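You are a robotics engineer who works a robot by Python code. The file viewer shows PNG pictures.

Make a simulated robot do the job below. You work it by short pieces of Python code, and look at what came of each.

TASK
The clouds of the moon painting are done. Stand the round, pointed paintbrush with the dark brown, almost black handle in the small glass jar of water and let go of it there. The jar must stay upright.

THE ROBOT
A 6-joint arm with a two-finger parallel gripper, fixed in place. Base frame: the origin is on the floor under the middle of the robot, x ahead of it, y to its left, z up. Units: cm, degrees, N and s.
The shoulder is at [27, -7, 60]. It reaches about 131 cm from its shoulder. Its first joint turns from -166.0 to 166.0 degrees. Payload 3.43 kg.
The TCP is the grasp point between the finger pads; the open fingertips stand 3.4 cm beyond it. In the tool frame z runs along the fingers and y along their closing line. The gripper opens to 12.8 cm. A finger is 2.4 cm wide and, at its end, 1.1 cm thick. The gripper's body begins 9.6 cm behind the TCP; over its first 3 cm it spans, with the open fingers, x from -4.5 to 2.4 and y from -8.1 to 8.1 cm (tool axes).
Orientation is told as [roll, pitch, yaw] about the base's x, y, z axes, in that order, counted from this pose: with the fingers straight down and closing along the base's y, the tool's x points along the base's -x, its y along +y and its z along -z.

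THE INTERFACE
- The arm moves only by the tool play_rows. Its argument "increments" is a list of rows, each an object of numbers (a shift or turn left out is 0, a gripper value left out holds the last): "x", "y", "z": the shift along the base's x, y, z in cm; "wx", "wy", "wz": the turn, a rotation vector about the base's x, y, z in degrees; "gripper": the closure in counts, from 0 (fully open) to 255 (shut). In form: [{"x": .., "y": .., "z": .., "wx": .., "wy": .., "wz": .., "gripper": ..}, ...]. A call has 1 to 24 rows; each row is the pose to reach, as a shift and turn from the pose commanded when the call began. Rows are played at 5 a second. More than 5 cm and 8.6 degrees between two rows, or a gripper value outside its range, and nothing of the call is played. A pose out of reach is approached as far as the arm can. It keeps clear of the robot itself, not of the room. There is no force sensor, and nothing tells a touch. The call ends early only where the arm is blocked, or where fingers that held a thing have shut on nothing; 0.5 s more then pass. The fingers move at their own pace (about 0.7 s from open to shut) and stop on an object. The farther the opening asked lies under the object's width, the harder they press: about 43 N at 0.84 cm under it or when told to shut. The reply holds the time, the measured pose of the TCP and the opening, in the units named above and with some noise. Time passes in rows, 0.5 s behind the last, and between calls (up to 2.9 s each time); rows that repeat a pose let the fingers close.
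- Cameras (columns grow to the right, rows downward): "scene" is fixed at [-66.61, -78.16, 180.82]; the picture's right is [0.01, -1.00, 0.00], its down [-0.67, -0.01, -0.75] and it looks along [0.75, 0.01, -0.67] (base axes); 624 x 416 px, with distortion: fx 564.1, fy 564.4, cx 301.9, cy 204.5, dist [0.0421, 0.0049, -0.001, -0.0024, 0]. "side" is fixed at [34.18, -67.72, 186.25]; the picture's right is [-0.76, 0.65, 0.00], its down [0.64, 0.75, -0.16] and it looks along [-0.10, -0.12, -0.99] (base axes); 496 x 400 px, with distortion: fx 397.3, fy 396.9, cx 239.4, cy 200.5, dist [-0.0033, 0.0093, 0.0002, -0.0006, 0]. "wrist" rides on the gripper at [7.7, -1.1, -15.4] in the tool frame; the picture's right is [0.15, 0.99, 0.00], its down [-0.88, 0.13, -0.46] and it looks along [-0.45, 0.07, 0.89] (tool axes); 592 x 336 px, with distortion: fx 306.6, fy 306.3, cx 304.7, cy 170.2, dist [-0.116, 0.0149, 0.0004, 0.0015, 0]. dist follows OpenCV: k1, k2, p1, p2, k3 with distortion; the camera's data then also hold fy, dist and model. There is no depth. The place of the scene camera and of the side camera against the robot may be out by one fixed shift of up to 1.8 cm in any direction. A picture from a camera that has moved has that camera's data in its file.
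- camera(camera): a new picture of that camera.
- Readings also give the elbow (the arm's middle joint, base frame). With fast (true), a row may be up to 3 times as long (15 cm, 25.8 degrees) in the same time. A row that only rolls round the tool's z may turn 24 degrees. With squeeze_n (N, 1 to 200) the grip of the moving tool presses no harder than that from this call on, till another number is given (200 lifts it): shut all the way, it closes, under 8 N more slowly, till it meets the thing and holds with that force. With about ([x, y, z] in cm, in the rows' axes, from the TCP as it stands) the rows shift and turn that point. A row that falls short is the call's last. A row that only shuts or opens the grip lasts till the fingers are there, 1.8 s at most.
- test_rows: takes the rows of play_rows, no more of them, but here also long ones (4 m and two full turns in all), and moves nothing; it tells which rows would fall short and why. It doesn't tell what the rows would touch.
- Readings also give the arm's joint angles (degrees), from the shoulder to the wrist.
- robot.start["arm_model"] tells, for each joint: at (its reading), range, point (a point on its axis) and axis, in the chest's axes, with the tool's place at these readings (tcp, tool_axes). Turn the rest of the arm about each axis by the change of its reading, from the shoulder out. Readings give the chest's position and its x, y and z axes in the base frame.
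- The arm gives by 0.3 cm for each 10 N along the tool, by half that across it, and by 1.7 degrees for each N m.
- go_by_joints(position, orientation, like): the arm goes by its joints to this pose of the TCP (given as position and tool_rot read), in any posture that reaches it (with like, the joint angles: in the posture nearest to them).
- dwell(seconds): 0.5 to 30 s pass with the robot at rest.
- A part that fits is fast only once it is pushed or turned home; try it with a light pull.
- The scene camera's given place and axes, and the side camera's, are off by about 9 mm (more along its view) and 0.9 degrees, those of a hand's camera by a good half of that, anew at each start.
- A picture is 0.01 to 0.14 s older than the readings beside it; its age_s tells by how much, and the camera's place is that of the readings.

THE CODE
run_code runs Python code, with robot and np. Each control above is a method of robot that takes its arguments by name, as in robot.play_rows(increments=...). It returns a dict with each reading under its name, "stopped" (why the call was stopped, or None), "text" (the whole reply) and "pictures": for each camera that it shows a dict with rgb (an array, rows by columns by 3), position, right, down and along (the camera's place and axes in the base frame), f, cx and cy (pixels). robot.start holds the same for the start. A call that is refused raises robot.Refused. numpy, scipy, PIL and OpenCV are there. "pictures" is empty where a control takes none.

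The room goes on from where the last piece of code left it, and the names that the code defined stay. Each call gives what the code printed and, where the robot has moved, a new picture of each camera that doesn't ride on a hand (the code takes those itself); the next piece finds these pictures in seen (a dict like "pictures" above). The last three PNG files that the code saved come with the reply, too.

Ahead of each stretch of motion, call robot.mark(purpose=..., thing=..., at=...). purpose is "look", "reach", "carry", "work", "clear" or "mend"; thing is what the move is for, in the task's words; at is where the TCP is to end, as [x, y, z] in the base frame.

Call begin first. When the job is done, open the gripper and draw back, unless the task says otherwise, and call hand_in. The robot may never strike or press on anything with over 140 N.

Request:
begin()

```text
The code runs in /workdir/runs/start0.
time_s: 0.0
position: [-12.35, -56.51, 105.11]
tool_rot: [-0.1, 0.1, 0.0]
width: 12.8
joint angles: [128.7, 12.4, 0.0, 64.3, 0.1, 103.2, -128.8]
elbow: [16.7, -19.81, 115.08]
chest position: [27.03, -0.1, 59.89]
chest axes: [[1.0, 0.0002, -0.0007], [-0.0002, 1.0, 0.0021], [0.0007, -0.0021, 1.0]]
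at 0 s; pictures: scene, side
```

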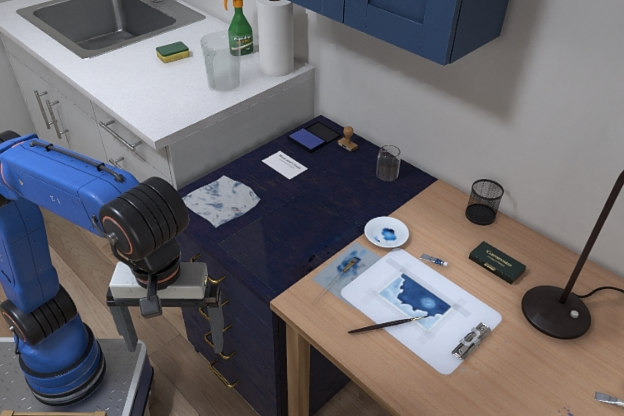

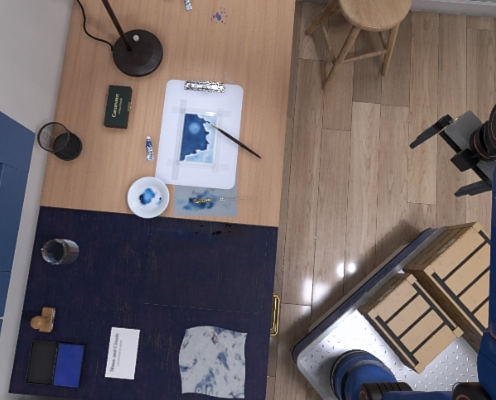

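```python
from PIL import Image
import cv2
print(robot.start.keys())
for k,v in robot.start.items():
    if k!='pictures': print(k, v)
P=robot.start['pictures']
for c in P:
    print(c,{k:v for k,v in P[c].items() if k!='rgb'})
def crop(img,x0,y0,x1,y1,s,name):
    im=Image.fromarray(np.asarray(img).astype(np.uint8)[y0:y1,x0:x1]).resize(((x1-x0)*s,(y1-y0)*s),Image.BICUBIC); im.save(name)
crop(P['scene']['rgb'],300,120,540,380,4,'a.png')
crop(P['side']['rgb'],20,60,290,290,4,'b.png')
w=robot.camera(camera='wrist')
print({k:v for k,v in w['pictures']['wrist'].items() if k!='rgb'})
crop(w['pictures']['wrist']['rgb'],0,0,592,336,2,'c.png')
```

```text
dict_keys(['stopped', 'text', 'time_s', 'position', 'tool_rot', 'width', 'joint angles', 'elbow', 'chest position', 'chest axes', 'pictures', 'arm_model'])
stopped None
text time_s: 0.0
position: [-12.35, -56.51, 105.11]
tool_rot: [-0.1, 0.1, 0.0]
width: 12.8
joint angles: [128.7, 12.4, 0.0, 64.3, 0.1, 103.2, -128.8]
elbow: [16.7, -19.81, 115.08]
chest position: [27.03, -0.1, 59.89]
chest axes: [[1.0, 0.0002, -0.0007], [-0.0002, 1.0, 0.0021], [0.0007, -0.0021, 1.0]]
time_s 0.0
position [-12.35, -56.51, 105.11]
tool_rot [-0.1, 0.1, 0.0]
width 12.8
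joint angles [128.7, 12.4, 0.0, 64.3, 0.1, 103.2, -128.8]
elbow [16.7, -19.81, 115.08]
chest position [27.03, -0.1, 59.89]
chest axes [[1.0, 0.0002, -0.0007], [-0.0002, 1.0, 0.0021], [0.0007, -0.0021, 1.0]]
arm_model {'at': [128.73, 12.39, 0.0, 64.32, 0.14, 103.16, -128.76], 'range': [[-164.0, 164.0], [-84.0, 118.0], [0.0, 0.0], [2.0, 147.0], [-164.0, 164.0], [-115.0, 115.0], [-172.0, 172.0]], 'point': [[-0.03, -6.91, -16.35], [-0.04, -6.88, 0.15], [-2.35, -9.72, 16.93], [-10.5, -19.76, 55.12], [-19.36, -30.79, 63.09], [-39.55, -55.94, 70.76], [-39.54, -55.98, 63.76]], 'axis': [[0.0007, -0.0021, -1.0], [0.7801, -0.6256, 0.0018], [0.0, 0.0, 0.0], [0.7801, -0.6256, 0.0018], [-0.609, -0.7587, 0.2312], [0.7805, -0.6252, 0.0042], [0.001, -0.0055, -1.0]], 'slides': [False, False, False, False, False, False, False], 'tcp': [-39.53, -56.08, 45.66], 'tool_axes': [[-1.0, -0.0011, -0.001], [-0.0011, 1.0, -0.0055], [0.001, -0.0055, -1.0]]}
scene {'position': array([-66.61, -78.16, 180.82]), 'right': array([ 0.015 , -0.9999,  0.    ]), 'down': array([-0.665 , -0.01  , -0.7468]), 'along': array([ 0.7467,  0.0112, -0.6651]), 'f': 564.1, 'cx': 301.9, 'cy': 204.5, 'fy': 564.4, 'dist': array([ 0.0421,  0.0049, -0.001 , -0.0024,  0.    ]), 'model': 'radial', 'age_s': 0.052}
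wrist {'position': array([-20.06, -57.62, 120.63]), 'right': array([-1.475e-01,  9.890e-01, -2.000e-04]), 'down': array([0.8807, 0.1314, 0.455 ]), 'along': array([ 0.45  ,  0.0669, -0.8905]), 'f': 306.6, 'cx': 304.7, 'cy': 170.2, 'fy': 306.3, 'dist': array([-0.116 ,  0.0149,  0.0004,  0.0015,  0.    ]), 'model': 'radial', 'age_s': 0.055}
side {'position': array([ 34.18, -67.72, 186.25]), 'right': array([-0.7634,  0.6459,  0.    ]), 'down': array([ 0.638 ,  0.754 , -0.1563]), 'along': array([-0.101 , -0.1193, -0.9877]), 'f': 397.3, 'cx': 239.4, 'cy': 200.5, 'fy': 396.9, 'dist': array([-0.0033,  0.0093,  0.0002, -0.0006,  0.    ]), 'model': 'radial', 'age_s': 0.046}
{'position': array([-20.06, -57.62, 120.63]), 'right': array([-1.475e-01,  9.890e-01, -2.000e-04]), 'down': array([0.8807, 0.1314, 0.455 ]), 'along': array([ 0.45  ,  0.0669, -0.8905]), 'f': 306.6, 'cx': 304.7, 'cy': 170.2, 'fy': 306.3, 'dist': array([-0.116 ,  0.0149,  0.0004,  0.0015,  0.    ]), 'model': 'radial', 'age_s': 0.055}
at 0 s; pictures: a.png, b.png, c.png
```

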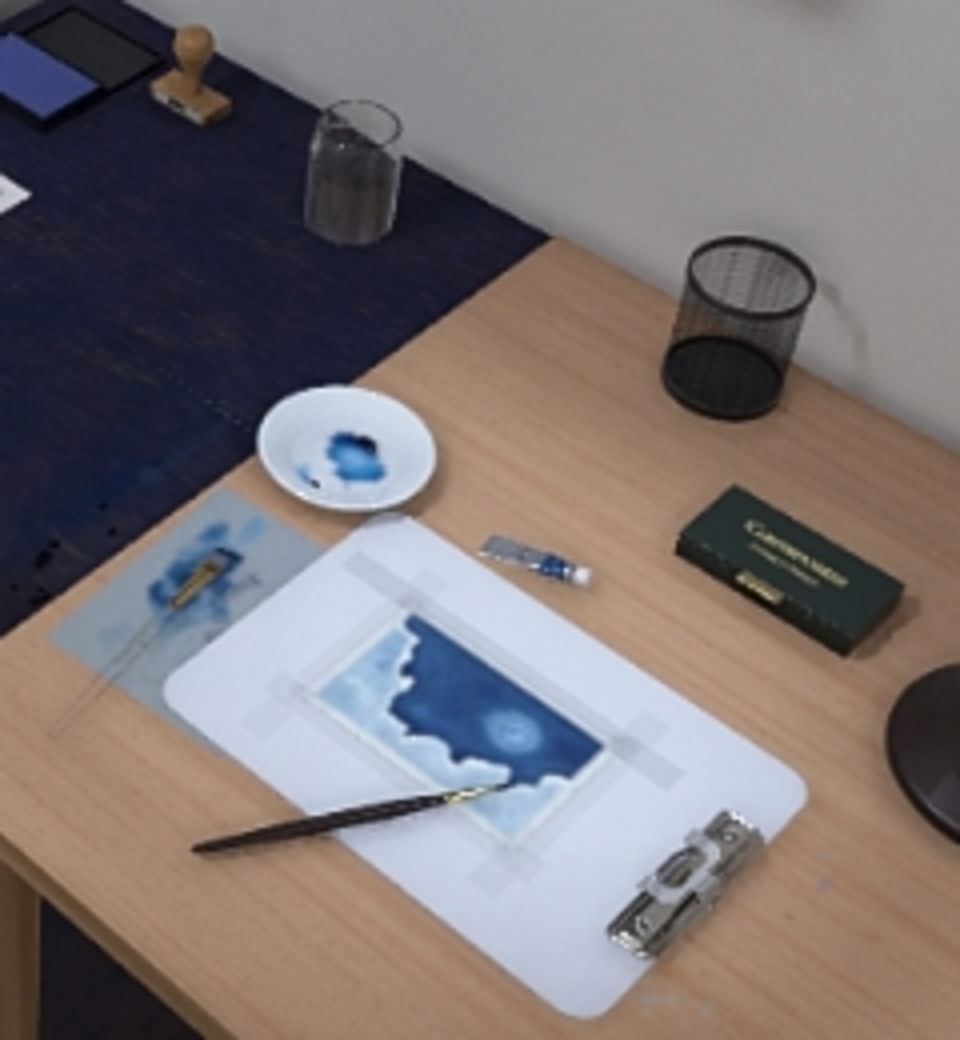

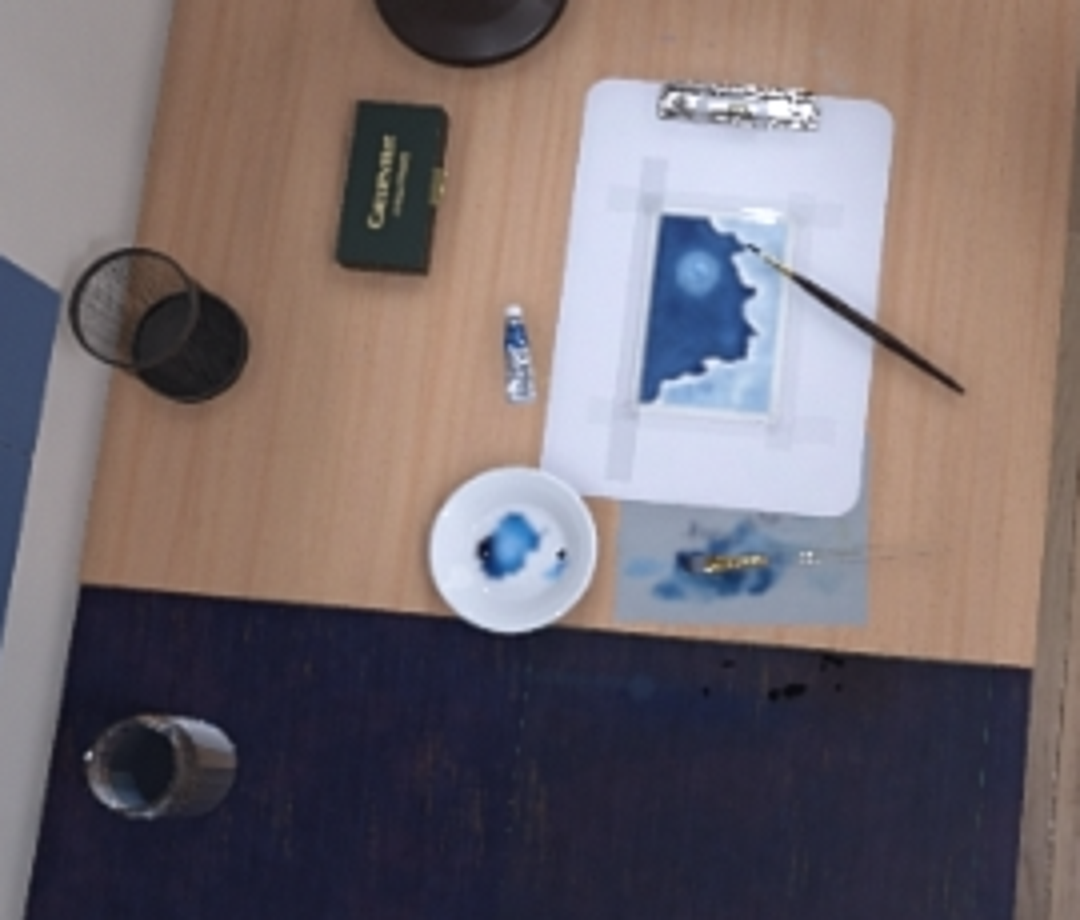

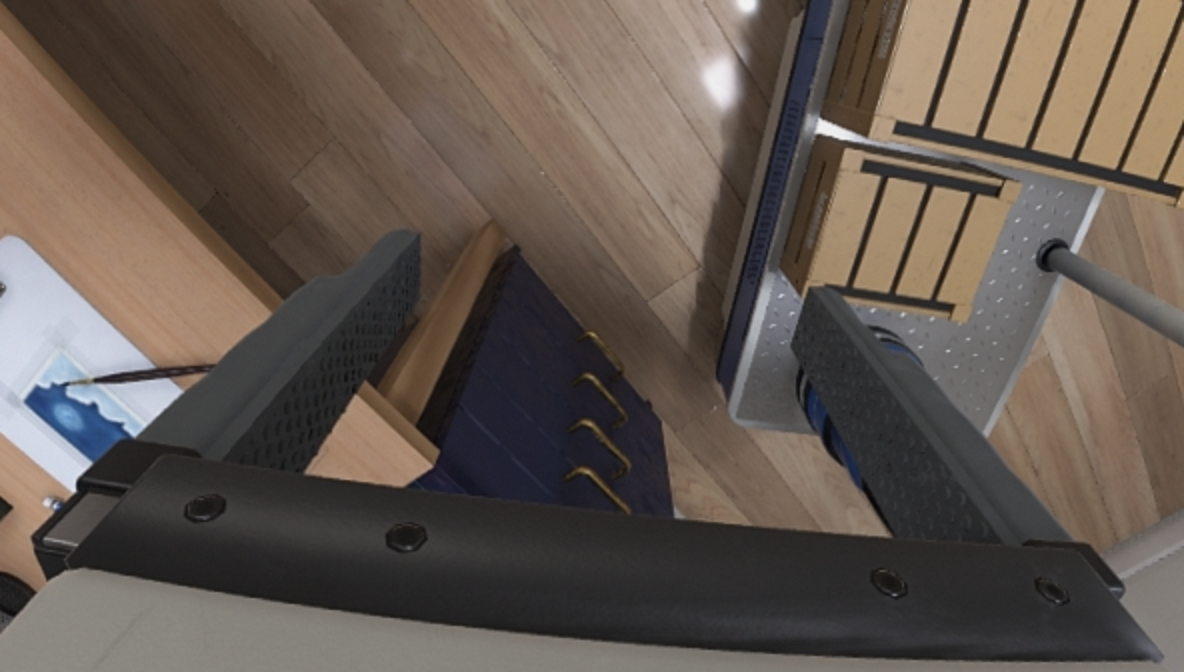

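```python
def avg(cam,n=6):
    ims=[];
    for i in range(n):
        p=robot.camera(camera=cam)['pictures'][cam]; ims.append(np.asarray(p['rgb']).astype(float))
    q=dict(p); q['rgb']=np.mean(ims,0).clip(0,255).astype(np.uint8); return q
S=avg('scene'); D=avg('side'); W0=avg('wrist',3)
def K(c): return np.array([[c['f'],0,c['cx']],[0,c.get('fy',c['f']),c['cy']],[0,0,1]])
def ray(c,u,v):
    p=cv2.undistortPointsIter(np.array([[[u,v]]],float),K(c),np.array(c['dist'],float),None,None,(cv2.TERM_CRITERIA_COUNT|cv2.TERM_CRITERIA_EPS,100,1e-9))[0,0]
    d=p[0]*np.array(c['right'])+p[1]*np.array(c['down'])+np.array(c['along'])
    return np.array(c['position'],float),d/np.linalg.norm(d)
def proj(c,X):
    X=np.atleast_2d(np.array(X,float))-c['position']
    R=np.array([c['right'],c['down'],c['along']])
    Y=X@R.T
    uv,_=cv2.projectPoints(Y,np.zeros(3),np.zeros(3),K(c),np.array(c['dist'],float))
    return uv[:,0]
def tri(*rs):
    A=np.zeros((3,3));b=np.zeros(3)
    for o,d in rs:
        M=np.eye(3)-np.outer(d,d);A+=M;b+=M@o
    X=np.linalg.solve(A,b)
    return X,[round(float(np.linalg.norm(np.cross(X-o,d))),2) for o,d in rs]
def onz(c,u,v,z):
    o,d=ray(c,u,v); return o+d*(z-o[2])/d[2]
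from PIL import ImageDraw
def zoom(c,x0,y0,x1,y1,s,name,pts=None,gain=1.0,step=10):
    a=np.asarray(c['rgb']).astype(float)
    a=(255*(a/255)**(1/gain)).clip(0,255).astype(np.uint8)
    im=Image.fromarray(a[y0:y1,x0:x1]).resize(((x1-x0)*s,(y1-y0)*s),Image.BICUBIC)
    d=ImageDraw.Draw(im)
    for x in range((x0//step+1)*step,x1,step):
        X=(x-x0+.5)*s; d.line([(X,0),(X,8)],fill=(255,0,0)); d.text((X+2,8),str(x),fill=(255,255,0))
    for y in range((y0//step+1)*step,y1,step):
        Y=(y-y0+.5)*s; d.line([(0,Y),(8,Y)],fill=(255,0,0)); d.text((10,Y-5),str(y),fill=(255,255,0))
    if pts is not None:
        for u,v in pts:
            X=(u-x0+.5)*s;Y=(v-y0+.5)*s; d.ellipse([X-1.5,Y-1.5,X+1.5,Y+1.5],fill=(0,255,0))
    im.save(name)
zoom(S,338,295,438,345,12,'a.png')
zoom(D,195,110,275,170,12,'b.png')
zoom(W0,0,150,130,230,8,'c.png')
```

```text
at 0 s; pictures: a.png, b.png, c.png
```

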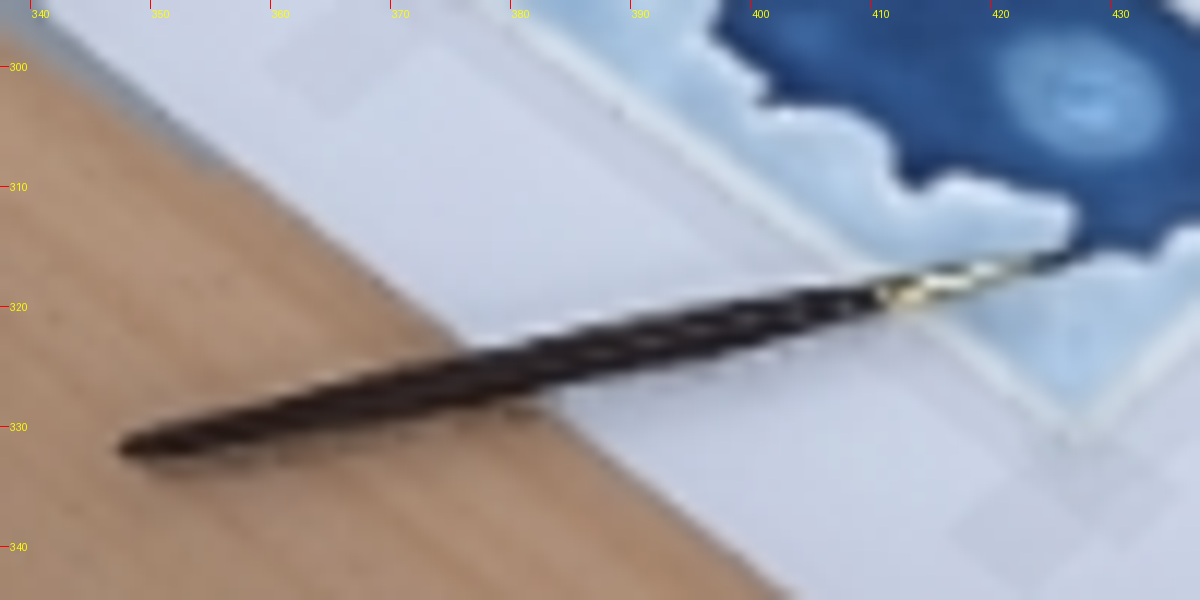

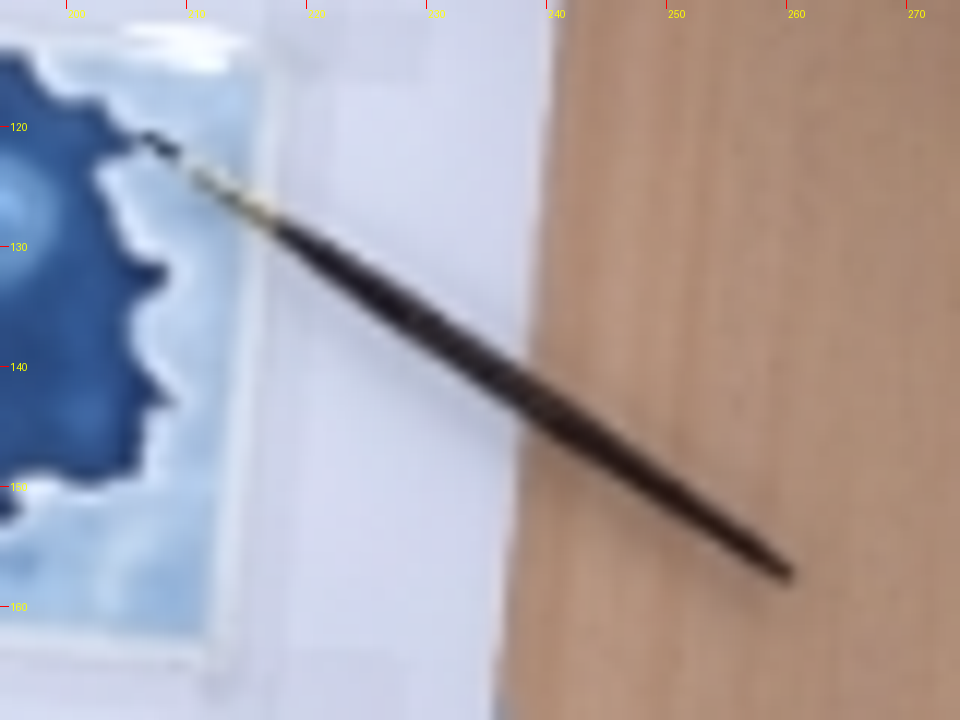

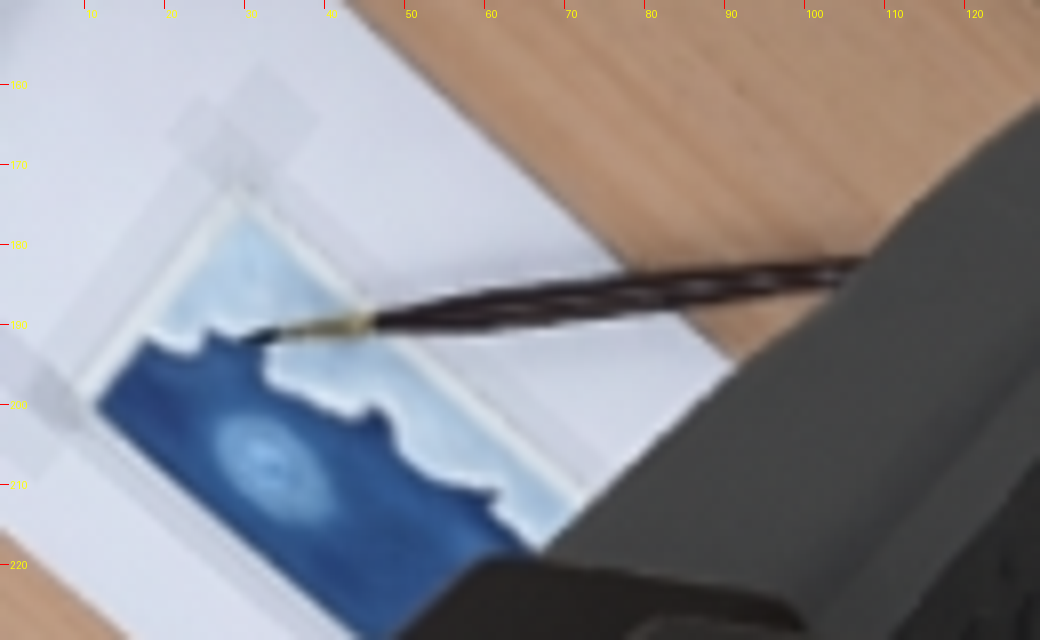

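```python
zoom(S,363,135,418,190,16,'a.png',gain=1.5)
zoom(D,30,225,90,280,16,'b.png',gain=1.5)
zoom(S,0,0,624,416,2,'c.png',step=50)
```

```text
at 0 s; pictures: a.png, b.png, c.png
```

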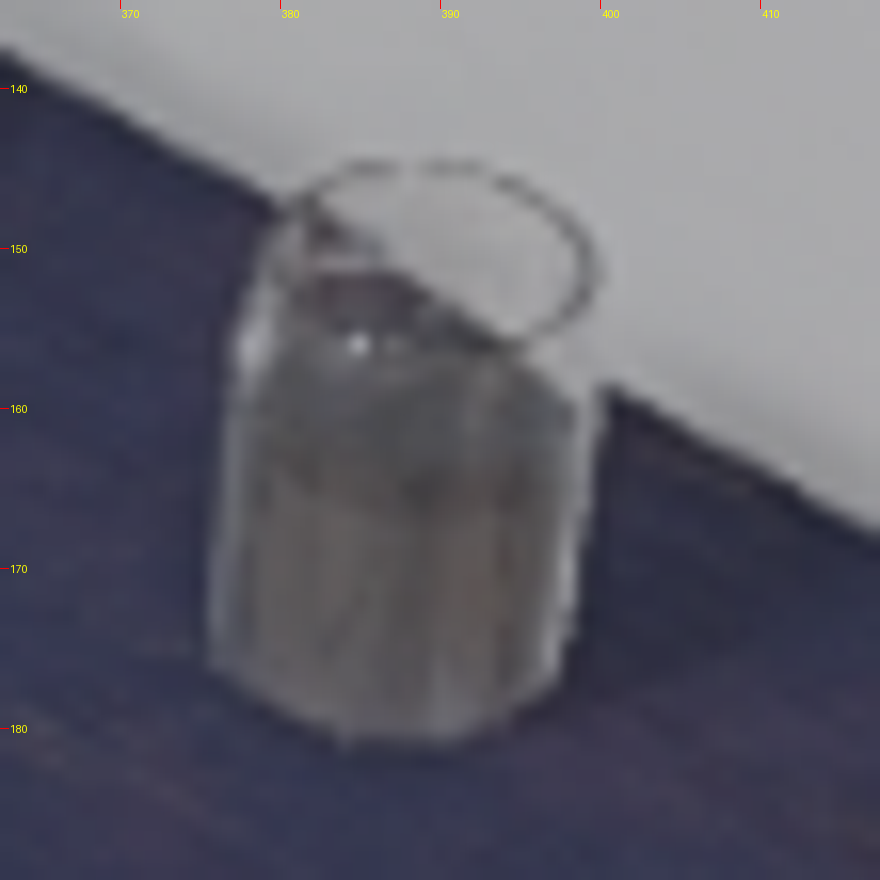

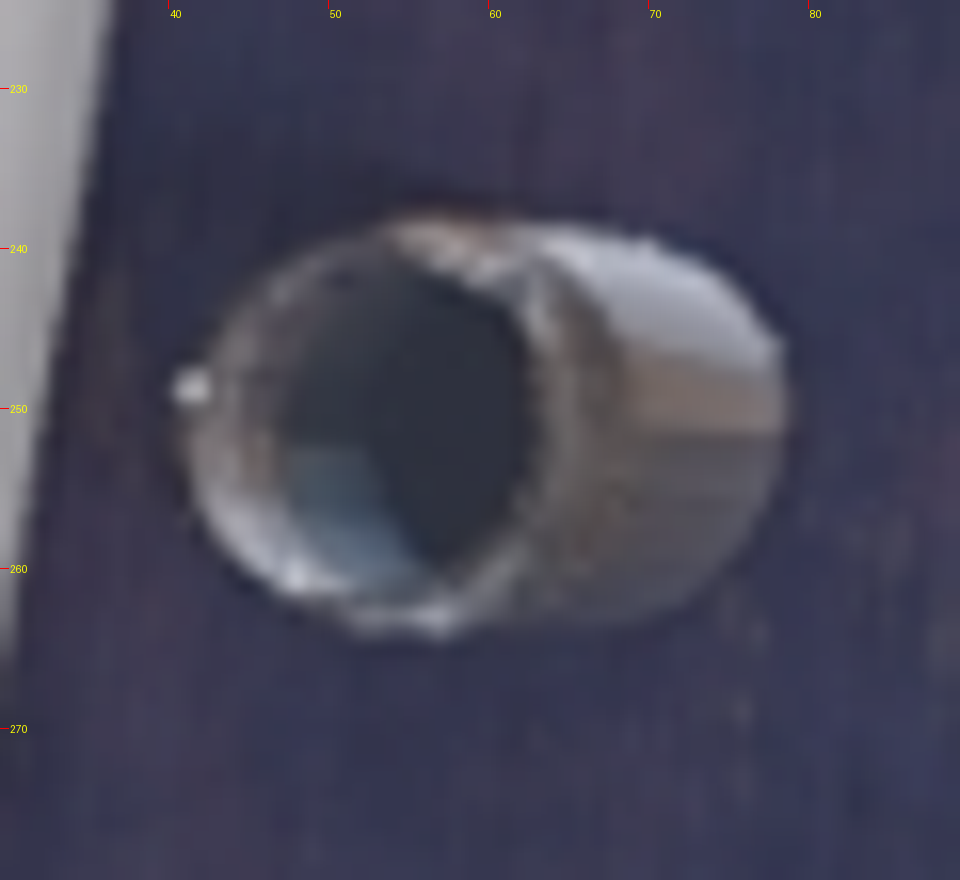

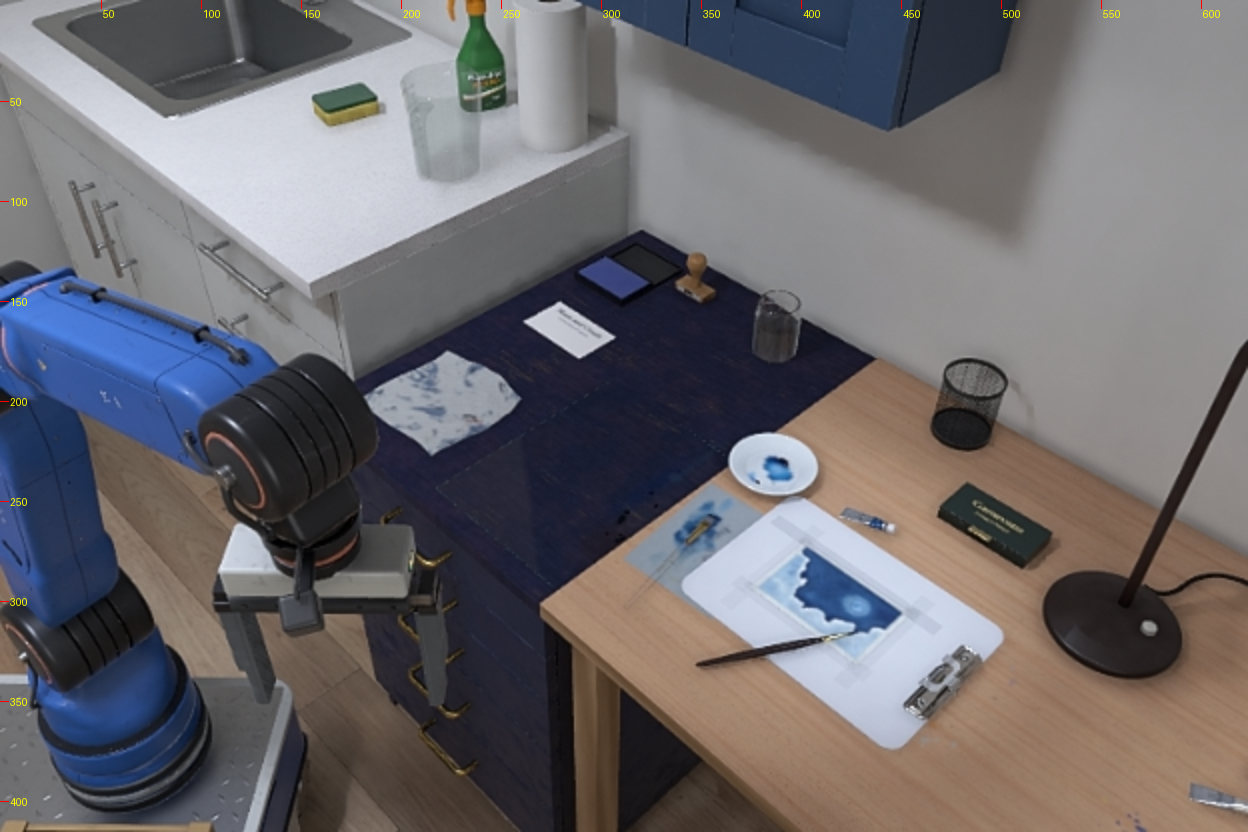

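```python
np.set_printoptions(precision=2,suppress=True)
pairs={'butt':((347.4,331.9),(260.6,157.6),None),
'ferr':((410.5,319.2),(217.5,128.1),(46.0,189.8)),
'ferr2':((422.5,316.7),(209.6,122.8),(34.2,191.2)),
'moon':((427.7,302.4),(194.4,127.8),(33.5,208.0)),
'rim':((389.5,150.5),(52.6,251.3),None),
'jbase':((386.6,173.6),(66.7,251.2),None),
'deskcornerF':((270.3,301.3),(277.7,226.4),(216.5,233.5)),
'deskcornerB':((438,179),(40,206),None),
'lampbutton':((574.5,313.8),(136,38),None),
}
for k,(a,b,c) in pairs.items():
    print(k,tri(ray(S,*a),ray(D,*b)), tri(ray(S,*a),ray(D,*b),ray(W0,*c)) if c else '', tri(ray(D,*b),ray(W0,*c)) if c else '')
zoom(D,0,0,496,400,2,'c.png',step=50)
zoom(S,330,240,510,385,6,'a.png')
zoom(D,145,70,290,230,6,'b.png')
```

```text
butt (array([  9.87, -87.13,  74.18]), [0.21, 0.21])  
ferr (array([  13.68, -102.  ,   74.11]), [0.09, 0.09]) (array([  13.72, -101.89,   75.06]), [0.58, 0.28, 0.58]) (array([  13.89, -101.54,   75.81]), [0.18, 0.18])
ferr2 (array([  14.42, -104.82,   74.11]), [0.14, 0.14]) (array([  14.45, -104.67,   75.09]), [0.6, 0.33, 0.6]) (array([  14.61, -104.25,   75.89]), [0.2, 0.2])
moon (array([  18.79, -106.66,   73.87]), [0.2, 0.2]) (array([  18.82, -106.47,   74.82]), [0.61, 0.33, 0.59]) (array([  18.93, -105.98,   75.63]), [0.15, 0.15])
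rim (array([  69.58, -101.95,   81.23]), [0.21, 0.21])  
jbase (array([  69.37, -102.03,   72.7 ]), [0.09, 0.09])  
deskcornerF (array([ 19.14, -68.95,  73.16]), [0.34, 0.34]) (array([ 19.21, -68.97,  73.86]), [0.58, 0.37, 0.47]) (array([ 19.26, -68.75,  74.56]), [0.16, 0.16])
deskcornerB (array([  67.7 , -117.63,   72.13]), [0.01, 0.01])  
lampbutton (array([  14.61, -139.09,   75.85]), [0.1, 0.1])
at 0 s; pictures: c.png, a.png, b.png
```

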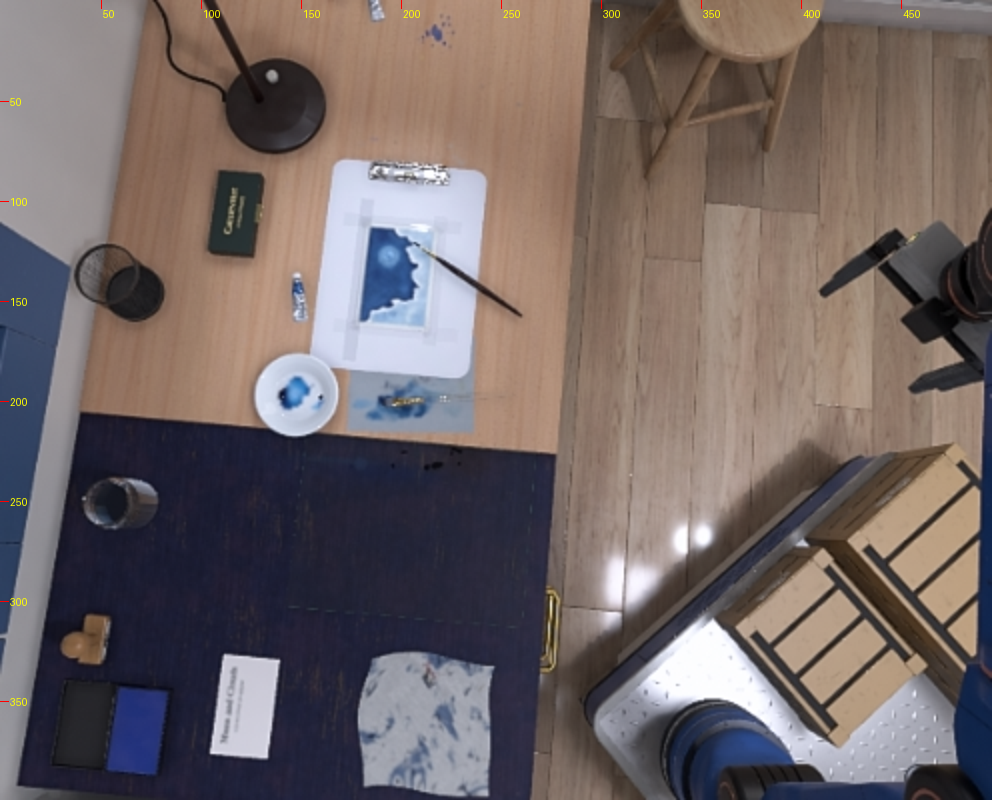

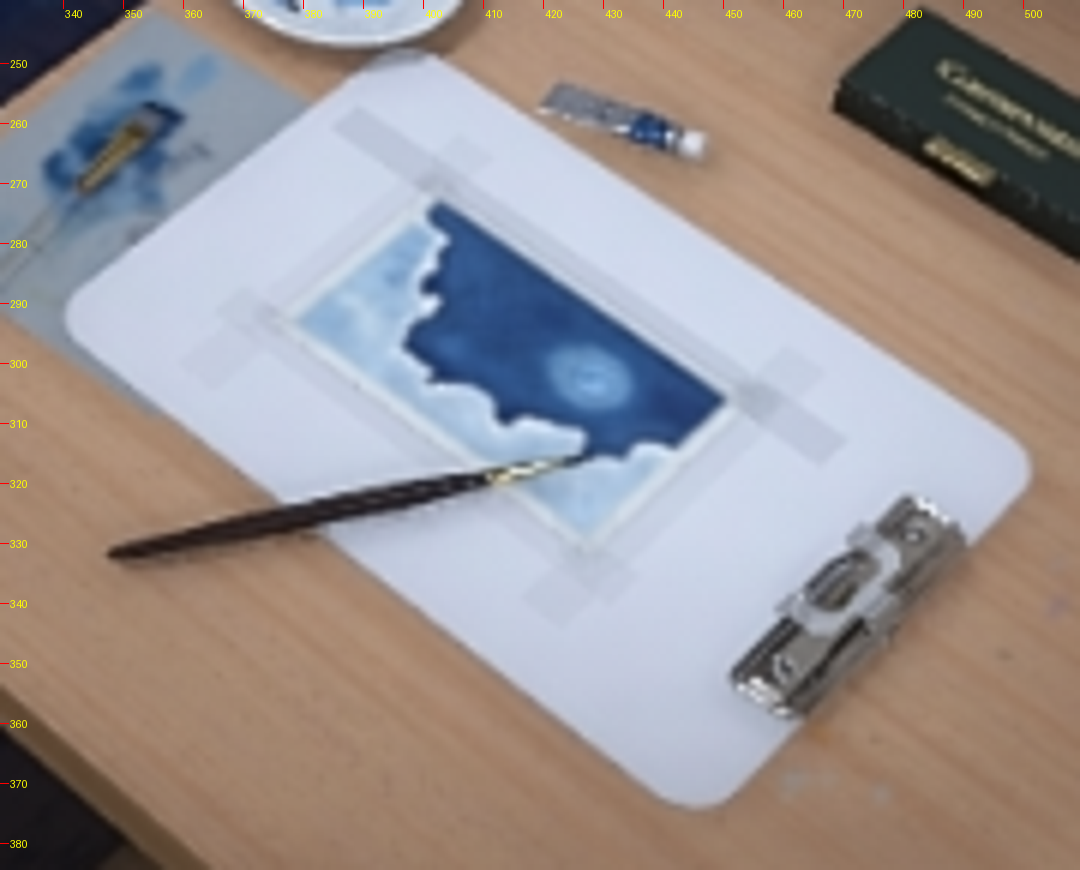

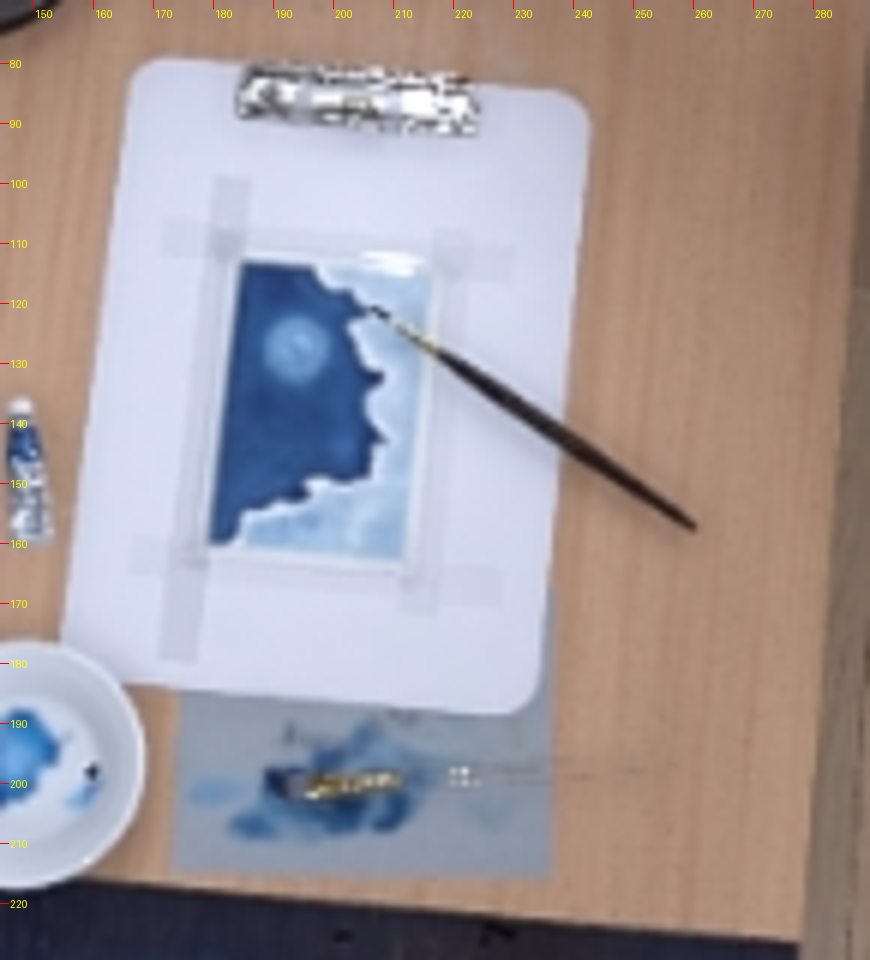

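```python
print('cab corner',tri(ray(S,446,64),ray(D,35,133)))
print('pencup rim',tri(ray(S,487.5,189),ray(D,53.5,137)),'base',tri(ray(S,481,214),ray(D,67.5,146)))
print('saucer',tri(ray(S,386.5,231.5),ray(D,148,197)))
print('stamp',tri(ray(S,348,131),ray(D,36,323)))
print('lamp base',tri(ray(S,563,301),ray(D,129.5,49)))
print('far corner',tri(ray(S,321,115),ray(D,9,392)))
from scipy.spatial.transform import Rotation as Rot
from scipy.optimize import least_squares
AM=robot.start['arm_model']; CH=np.array(robot.start['chest position']); CA=np.array(robot.start['chest axes']).T
def fk(q,allp=False):
    T=np.eye(4); pts=[]
    for i in range(7):
        ax=np.array(AM['axis'][i]); p=np.array(AM['point'][i])
        pts.append(CH+CA@(T[:3,:3]@p+T[:3,3]))
        if np.linalg.norm(ax)<.5: continue
        R=Rot.from_rotvec(ax/np.linalg.norm(ax)*np.radians(q[i]-AM['at'][i])).as_matrix()
        M=np.eye(4);M[:3,:3]=R;M[:3,3]=p-R@p; T=T@M
    p=CH+CA@(T[:3,:3]@np.array(AM['tcp'])+T[:3,3]); R=CA@T[:3,:3]@np.array(AM['tool_axes']).T
    return (p,R,pts) if allp else (p,R)
R0=np.diag([-1.,1,-1])
def Rof(rpy): return Rot.from_euler('xyz',rpy,degrees=True).as_matrix()@R0
def rpyof(R): return Rot.from_matrix(R@R0.T).as_euler('xyz',degrees=True)
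def ik(p,R,q0):
    idx=[0,1,3,4,5,6]
    def f(x):
        q=np.zeros(7);q[idx]=x;pp,RR=fk(q)
        return np.r_[pp-p,30*Rot.from_matrix(RR@R.T).as_rotvec()]
    r=least_squares(f,np.array(q0)[idx]); q=np.zeros(7);q[idx]=r.x; return q,np.linalg.norm(r.fun)
q0=np.array(robot.start['joint angles']); print(fk(q0))
zoom(W0,120,90,260,250,6,'a.png',gain=1.8)
zoom(W0,380,120,520,280,6,'b.png',gain=1.8)
p0=np.array(robot.start['position']);Rs=Rof(robot.start['tool_rot'])
tips=[p0+Rs@np.array([sx*1.2,sy*w_,3.4]) for sx in(-1,1) for sy in(-1,1) for w_ in (6.4,7.5)]
zoom(S,95,250,245,370,7,'c.png',pts=proj(S,tips),gain=1.4)
```

```text
cab corner (array([  46.65, -107.56,  121.13]), [0.49, 0.49])
pencup rim (array([  50.8 , -126.35,   82.4 ]), [0.14, 0.14]) base (array([  50.74, -126.54,   73.32]), [0.12, 0.12])
saucer (array([ 42.01, -99.04,  74.59]), [0.23, 0.23])
stamp (array([ 85.28, -90.65,  77.41]), [0.11, 0.11])
lamp base (array([  18.28, -137.68,   75.76]), [0.19, 0.19])
far corner (array([104.45, -82.1 ,  71.03]), [0.3, 0.3])
(array([-12.44, -56.29, 105.47]), array([[-1., -0.,  0.],
       [-0.,  1., -0.],
       [-0., -0., -1.]]))
at 0 s; pictures: a.png, b.png, c.png
```

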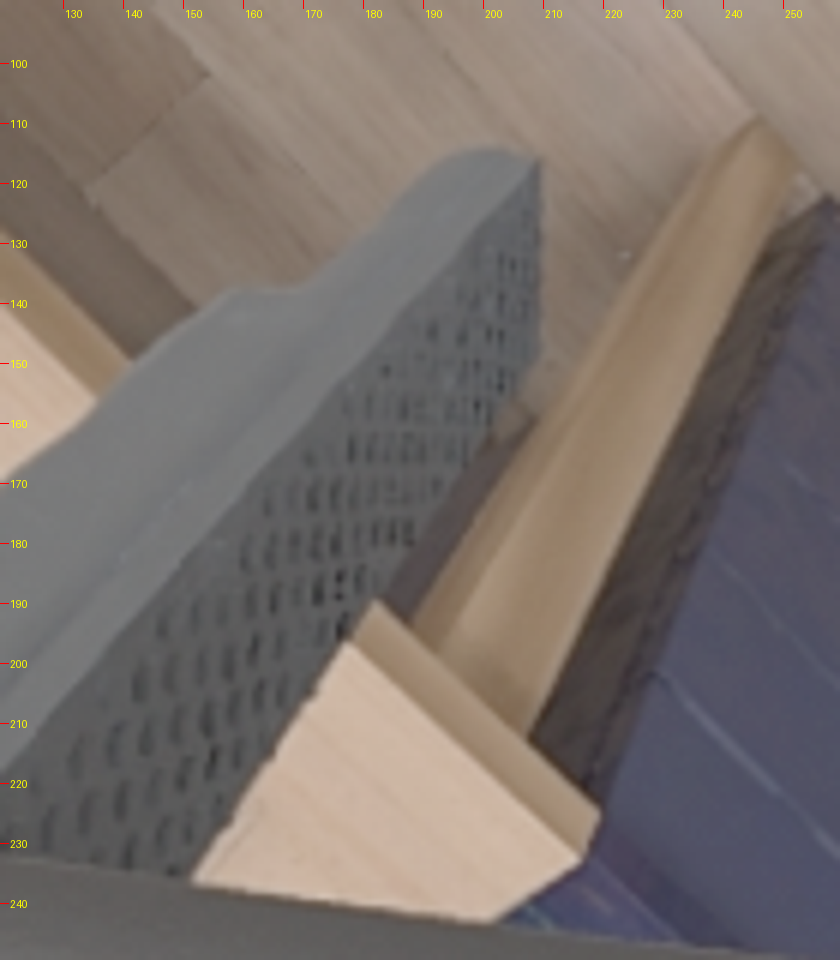

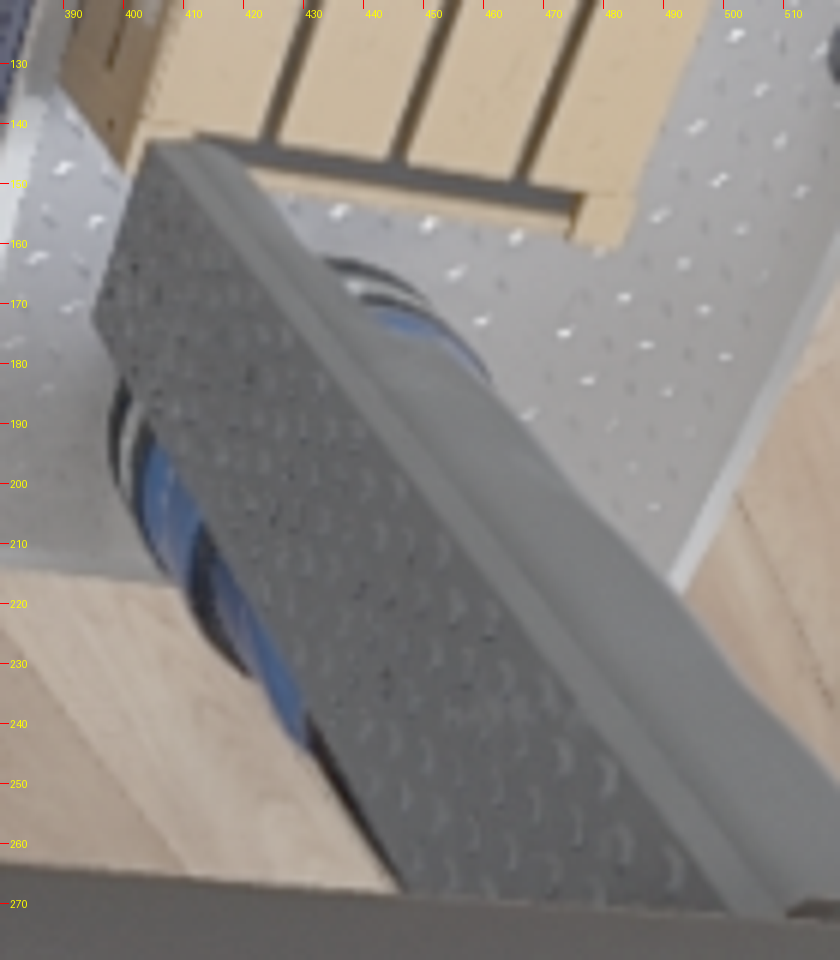

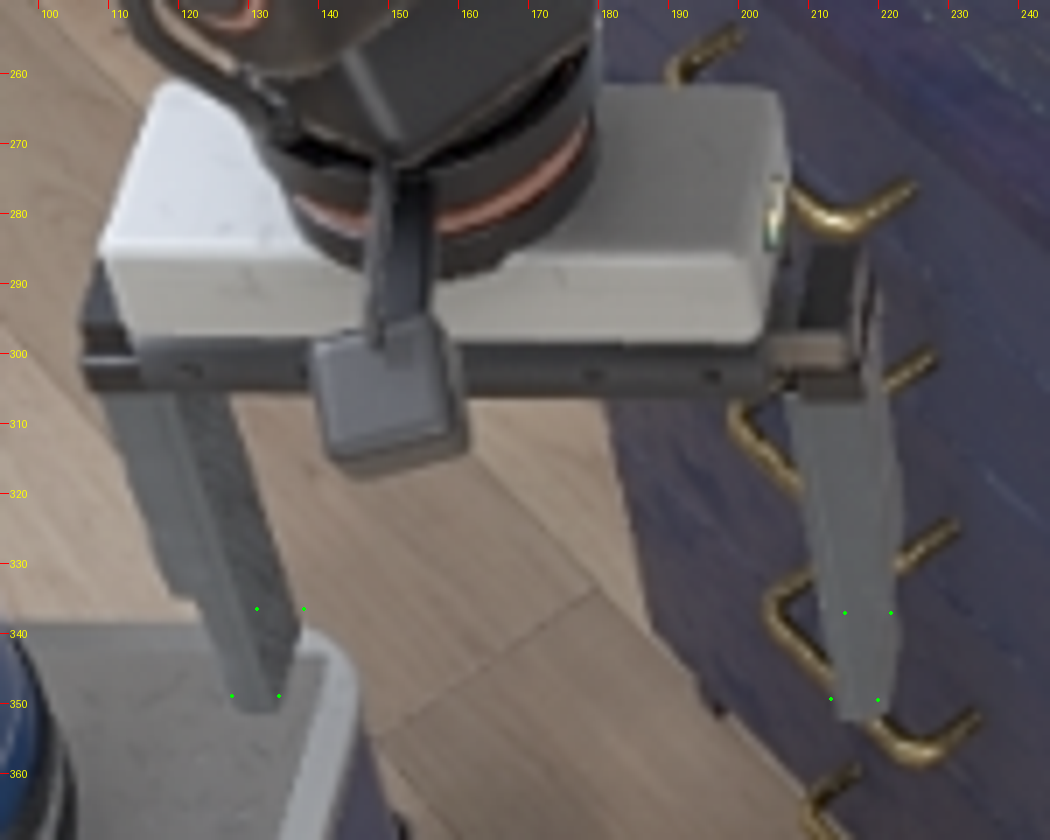

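```python
print(proj(W0,[p0+Rs@np.array([sx*1.2,sy*6.4,3.4]) for sy in(-1,1) for sx in(1,-1)]))
from scipy.spatial.transform import Slerp
d=np.array([13.68-9.87,-102+87.13,0]);d/=np.linalg.norm(d);print(d)
def Rxz(x,z):
    z=np.array(z,float);z/=np.linalg.norm(z);x=np.array(x,float);x=x-z*(x@z);x/=np.linalg.norm(x);return np.c_[x,np.cross(z,x),z]
Rg=Rxz(-d,[0,0,-1]);print(rpyof(Rg))
g=np.array([9.9,-87.0,75])+5.5*d
def Rjar(az,pitch):
    h=np.array([np.cos(np.radians(az)),np.sin(np.radians(az)),0]);z=h*np.cos(np.radians(pitch))-np.array([0,0,np.sin(np.radians(pitch))]);return Rxz([0,0,1],z)
qg,e=ik(g+[0,0,3],Rg,[100,40,0,60,0,80,-25]);print(qg,e)
for az in(-45,-30,-15,0,15):
    Rj=Rjar(az,15); pj=np.array([69.5,-102,101])-3*Rj[:,2]
    print('az',az,'rot',np.degrees(Rot.from_matrix(Rj@Rg.T).magnitude()))
    sl=Slerp([0,1],Rot.from_matrix([Rg,Rj]));q=qg
    for t in np.linspace(0,1,11):
        q,e=ik((1-t)*(g+[0,0,12])+t*pj,sl(t).as_matrix(),q)
        pts=fk(q,True)[2]
        if round(t*10)%2==0: print('  ',round(t,1),q,round(e,2),'elbow',pts[3],'wrist',pts[5])
```

```text
[[208.55 114.81]
 [208.09 148.7 ]
 [401.33 141.88]
 [391.68 173.24]]
[ 0.25 -0.97  0.  ]
[  0.     0.   -75.63]
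[100.45  36.74   0.    58.68   0.    84.6  -24.81] 4.105497310568209e-14
az -45 rot 155.8095698573772
   0.0 [100.46  38.05   0.    45.72   0.    96.24 -24.81] 0.0 elbow [ 19.96 -45.15 102.34] wrist [ 11.26 -92.34 112.1 ]
   0.2 [ 97.91  46.09   0.    28.68  18.84 112.59   8.52] 0.0 elbow [ 20.9 -50.9  96.5] wrist [ 14.6  -96.33 113.65]
   0.4 [ 95.45  44.68   0.    32.49  38.73 106.11  40.89] 0.0 elbow [ 22.88 -50.22  97.58] wrist [ 18.47 -96.55 112.8 ]
   0.6 [91.34 37.01  0.   49.33 53.3  85.13 63.2 ] 0.0 elbow [ 26.11 -45.   103.04] wrist [ 24.99 -93.36 110.64]
   0.8 [84.   30.19  0.   63.44 65.11 58.8  81.73] 0.0 elbow [ 30.42 -39.46 107.25] wrist [ 35.54 -88.13 108.65]
   1.0 [ 72.92  27.46   0.    68.38  69.31  28.91 105.53] 0.0 elbow [ 35.92 -36.01 108.76] wrist [ 50.3  -82.81 108.26]
az -30 rot 144.16820881527465
   0.0 [100.46  38.05   0.    45.72   0.    96.24 -24.81] 0.0 elbow [ 19.96 -45.15 102.34] wrist [ 11.26 -92.34 112.1 ]
   0.2 [ 97.37  49.84   0.    20.98  17.37 118.38   7.7 ] 0.0 elbow [ 21.02 -53.23  93.52] wrist [ 15.31 -97.44 113.78]
   0.4 [ 94.83  55.61   0.     9.74  40.26 120.44  46.06] 0.34 elbow [ 22.81 -56.57  88.66] wrist [ 19.24 -98.86 113.08]
   0.6 [91.32 45.47  0.   32.78 52.9  99.26 66.43] 0.0 elbow [ 25.99 -50.92  96.98] wrist [ 24.92 -97.72 111.31]
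   0.8 [85.64 37.48  0.   50.14 63.78 74.98 83.13] 0.0 elbow [ 29.92 -45.25 102.73] wrist [ 33.63 -93.64 109.24]
   1.0 [ 76.88  32.75   0.    59.56  71.78  47.92 100.71] 0.0 elbow [ 34.89 -40.81 105.75] wrist [ 45.99 -88.43 108.26]
az -15 rot 132.78851972078112
   0.0 [100.46  38.05   0.    45.72   0.    96.24 -24.81] 0.0 elbow [ 19.96 -45.15 102.34] wrist [ 11.26 -92.34 112.1 ]
   0.2 [ 96.81  55.17   0.     9.74  16.2  125.57   7.13] 0.26 elbow [ 21.13 -56.18  89.05] wrist [ 16.14 -98.13 113.79]
   0.4 [ 94.22  55.85   0.     9.74  38.22 123.54  42.24] 2.23 elbow [ 23.34 -56.74  88.45] wrist [ 20.22 -99.17 112.69]
   0.6 [ 90.98  56.8    0.     9.74  55.76 113.25  73.  ] 1.46 elbow [ 26.14 -57.33  87.62] wrist [  25.41 -100.26  111.15]
   0.8 [86.29 49.1   0.   27.57 64.02 92.32 88.91] 0.0 elbow [ 30.   -53.08  94.12] wrist [ 33.01 -99.39 109.74]
   1.0 [ 79.53  41.42   0.    44.11  71.58  66.79 101.7 ] 0.0 elbow [ 34.5  -47.52  99.99] wrist [ 43.28 -94.98 108.26]
az 0 rot 121.79029103089933
   0.0 [100.46  38.05   0.    45.72   0.    96.24 -24.81] 0.0 elbow [ 19.96 -45.15 102.34] wrist [ 11.26 -92.34 112.1 ]
   0.2 [ 96.22  55.24   0.     9.74  13.73 126.4    4.2 ] 0.84 elbow [ 21.64 -56.27  88.98] wrist [ 17.07 -98.31 113.68]
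   0.4 [ 93.42  56.03   0.     9.74  35.35 126.41  37.77] 3.96 elbow [ 24.03 -56.87  88.29] wrist [ 21.5  -99.42 112.4 ]
   0.6 [ 90.5   57.33   0.     9.74  55.48 118.08  68.95] 4.52 elbow [ 26.56 -57.58  87.16] wrist [  26.19 -100.74  110.29]
   0.8 [ 86.37  58.42   0.     9.74  67.79 103.85  93.25] 3.12 elbow [ 30.24 -57.99  86.19] wrist [  33.01 -101.49  108.49]
   1.0 [ 80.82  58.91   0.     9.74  72.79  85.96 113.  ] 0.99 elbow [ 35.2  -57.65  85.75] wrist [  42.19 -100.87  107.68]
az 15 rot 111.3265574479043
   0.0 [100.46  38.05   0.    45.72   0.    96.24 -24.81] 0.0 elbow [ 19.96 -45.15 102.34] wrist [ 11.26 -92.34 112.1 ]
   0.2 [ 95.58  55.29   0.     9.74  11.12 127.05   1.1 ] 1.33 elbow [ 22.18 -56.35  88.94] wrist [ 18.07 -98.46 113.59]
   0.4 [ 92.43  56.15   0.     9.74  31.59 129.04  32.57] 5.52 elbow [ 24.88 -56.97  88.19] wrist [ 23.08 -99.6  112.21]
   0.6 [ 89.72  57.72   0.     9.74  54.03 122.9   64.28] 7.43 elbow [ 27.26 -57.77  86.81] wrist [  27.48 -101.08  109.65]
   0.8 [ 86.08  59.34   0.     9.74  69.84 110.11  89.28] 7.23 elbow [ 30.53 -58.38  85.36] wrist [  33.54 -102.22  106.96]
   1.0 [ 81.19  60.46   0.     9.74  78.42  93.5  107.93] 5.9 elbow [ 34.97 -58.37  84.35] wrist [  41.78 -102.2   105.1 ]
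at 0 s; pictures: none, as the robot has not moved
```

```python
print(w.keys())
def avg(cam,n=6):
    ims=[];ps=[];Rs_=[];rd=[]
    for i in range(n):
        r=robot.camera(camera=cam);p=r['pictures'][cam]; ims.append(np.asarray(p['rgb']).astype(float))
        ps.append(p['position']);Rs_.append([p['right'],p['down'],p['along']])
        if 'position' in r: rd.append((r['position'],r['tool_rot']))
    q=dict(p); q['rgb']=np.mean(ims,0).clip(0,255).astype(np.uint8);q['position']=np.mean(ps,0)
    q['right'],q['down'],q['along']=np.mean(Rs_,0)
    if rd:
        q['tcp']=np.mean([a for a,b in rd],0);q['R']=Rot.from_matrix([Rof(b) for a,b in rd]).mean().as_matrix()
    return q
cmd={'p':p0.copy(),'R':Rof([0,0,0])}
def rows_of(poses):
    rows=[]
    for p,R,gr in poses:
        dp=p-cmd['p'];rv=np.degrees(Rot.from_matrix(R@cmd['R'].T).as_rotvec())
        r=dict(x=float(dp[0]),y=float(dp[1]),z=float(dp[2]),wx=float(rv[0]),wy=float(rv[1]),wz=float(rv[2]))
        if gr is not None: r['gripper']=float(gr)
        rows.append(r)
    return rows
def steps(poses):
    pp,RR=cmd['p'],cmd['R'];o=[]
    for p,R,_ in poses:
        o.append((np.linalg.norm(p-pp),np.degrees(Rot.from_matrix(R@RR.T).magnitude())));pp,RR=p,R
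    return np.max(o,0)
def play(poses,**kw):
    r=robot.play_rows(increments=rows_of(poses),**kw)
    cmd['p'],cmd['R']=poses[-1][0].copy(),poses[-1][1].copy()
    print(r['text'],'\nstopped',r['stopped'],'cmd',cmd['p'],rpyof(cmd['R']));return r
def ease(t): return t*t*(3-2*t)
def line(p,R,n,g0=None,g1=None):
    sl=Slerp([0,1],Rot.from_matrix([cmd['R'],R]));o=[]
    for i in range(1,n+1):
        s=ease(i/n);o.append((cmd['p']+(p-cmd['p'])*s,sl(s).as_matrix(),None if g1 is None else round(g0+(g1-g0)*s)))
    return o
pre=np.array([g[0],g[1],88.0])
poses=line(pre,Rg,15,0,160)
print(steps(poses)); t=robot.test_rows(increments=rows_of(poses));print(t['text'])
```

```text
dict_keys(['stopped', 'text', 'taken', 'pictures'])
[4.61 7.55]
every row is in reach
at 0 s; pictures: scene, side
```

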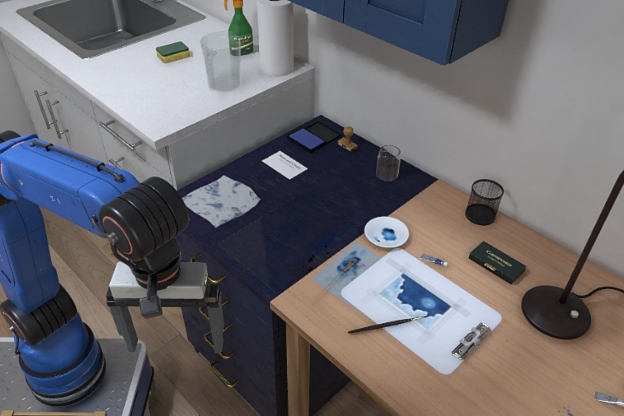

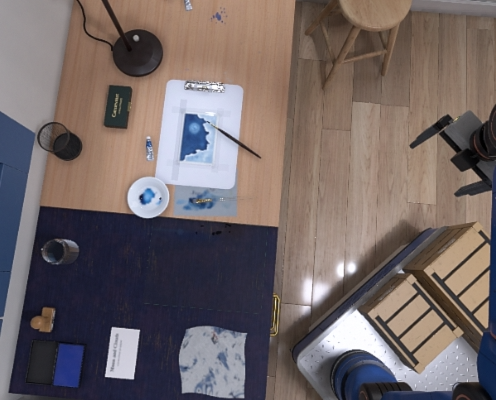

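```python
robot.mark(purpose='reach',thing='round, pointed paintbrush with the dark brown handle',at=[float(g[0]),float(g[1]),78.5])
r1=play(poses)
W1=avg('wrist');S1=avg('scene');D1=avg('side')
print({k:v for k,v in W1.items() if k!='rgb'})
zoom(W1,0,0,592,336,2,'a.png',step=50,pts=proj(W1,[[9.87,-87.13,74.18],[13.68,-102,74.1],[10,-86.8,75.8],[13.89,-101.54,75.8]]))
```

```text
time_s: 4.3
position: [11.03, -92.26, 88.21]
tool_rot: [-0.4, 0.0, -75.5]
width: 4.91
joint angles: [100.6, 37.9, 0.0, 44.0, -0.2, 97.8, -25.1]
elbow: [19.79, -44.78, 102.22]
joints allow a turn about the tool's z of: [190.0, -140.0]
chest position: [27.01, -0.23, 59.76]
chest axes: [[1.0, 0.0, -0.0009], [0.0, 1.0, 0.0035], [0.0009, -0.0035, 1.0]] 
stopped None cmd [ 11.27 -92.33  88.  ] [  0.     0.   -75.63]
{'position': array([  8.12, -85.03, 103.55]), 'right': array([ 0.92,  0.39, -0.  ]), 'down': array([ 0.35, -0.82,  0.45]), 'along': array([ 0.17, -0.42, -0.89]), 'f': 306.6, 'cx': 304.7, 'cy': 170.2, 'fy': 306.3, 'dist': array([-0.12,  0.01,  0.  ,  0.  ,  0.  ]), 'model': 'radial', 'age_s': 0.024}
at 4 s; pictures: scene, side, a.png
```

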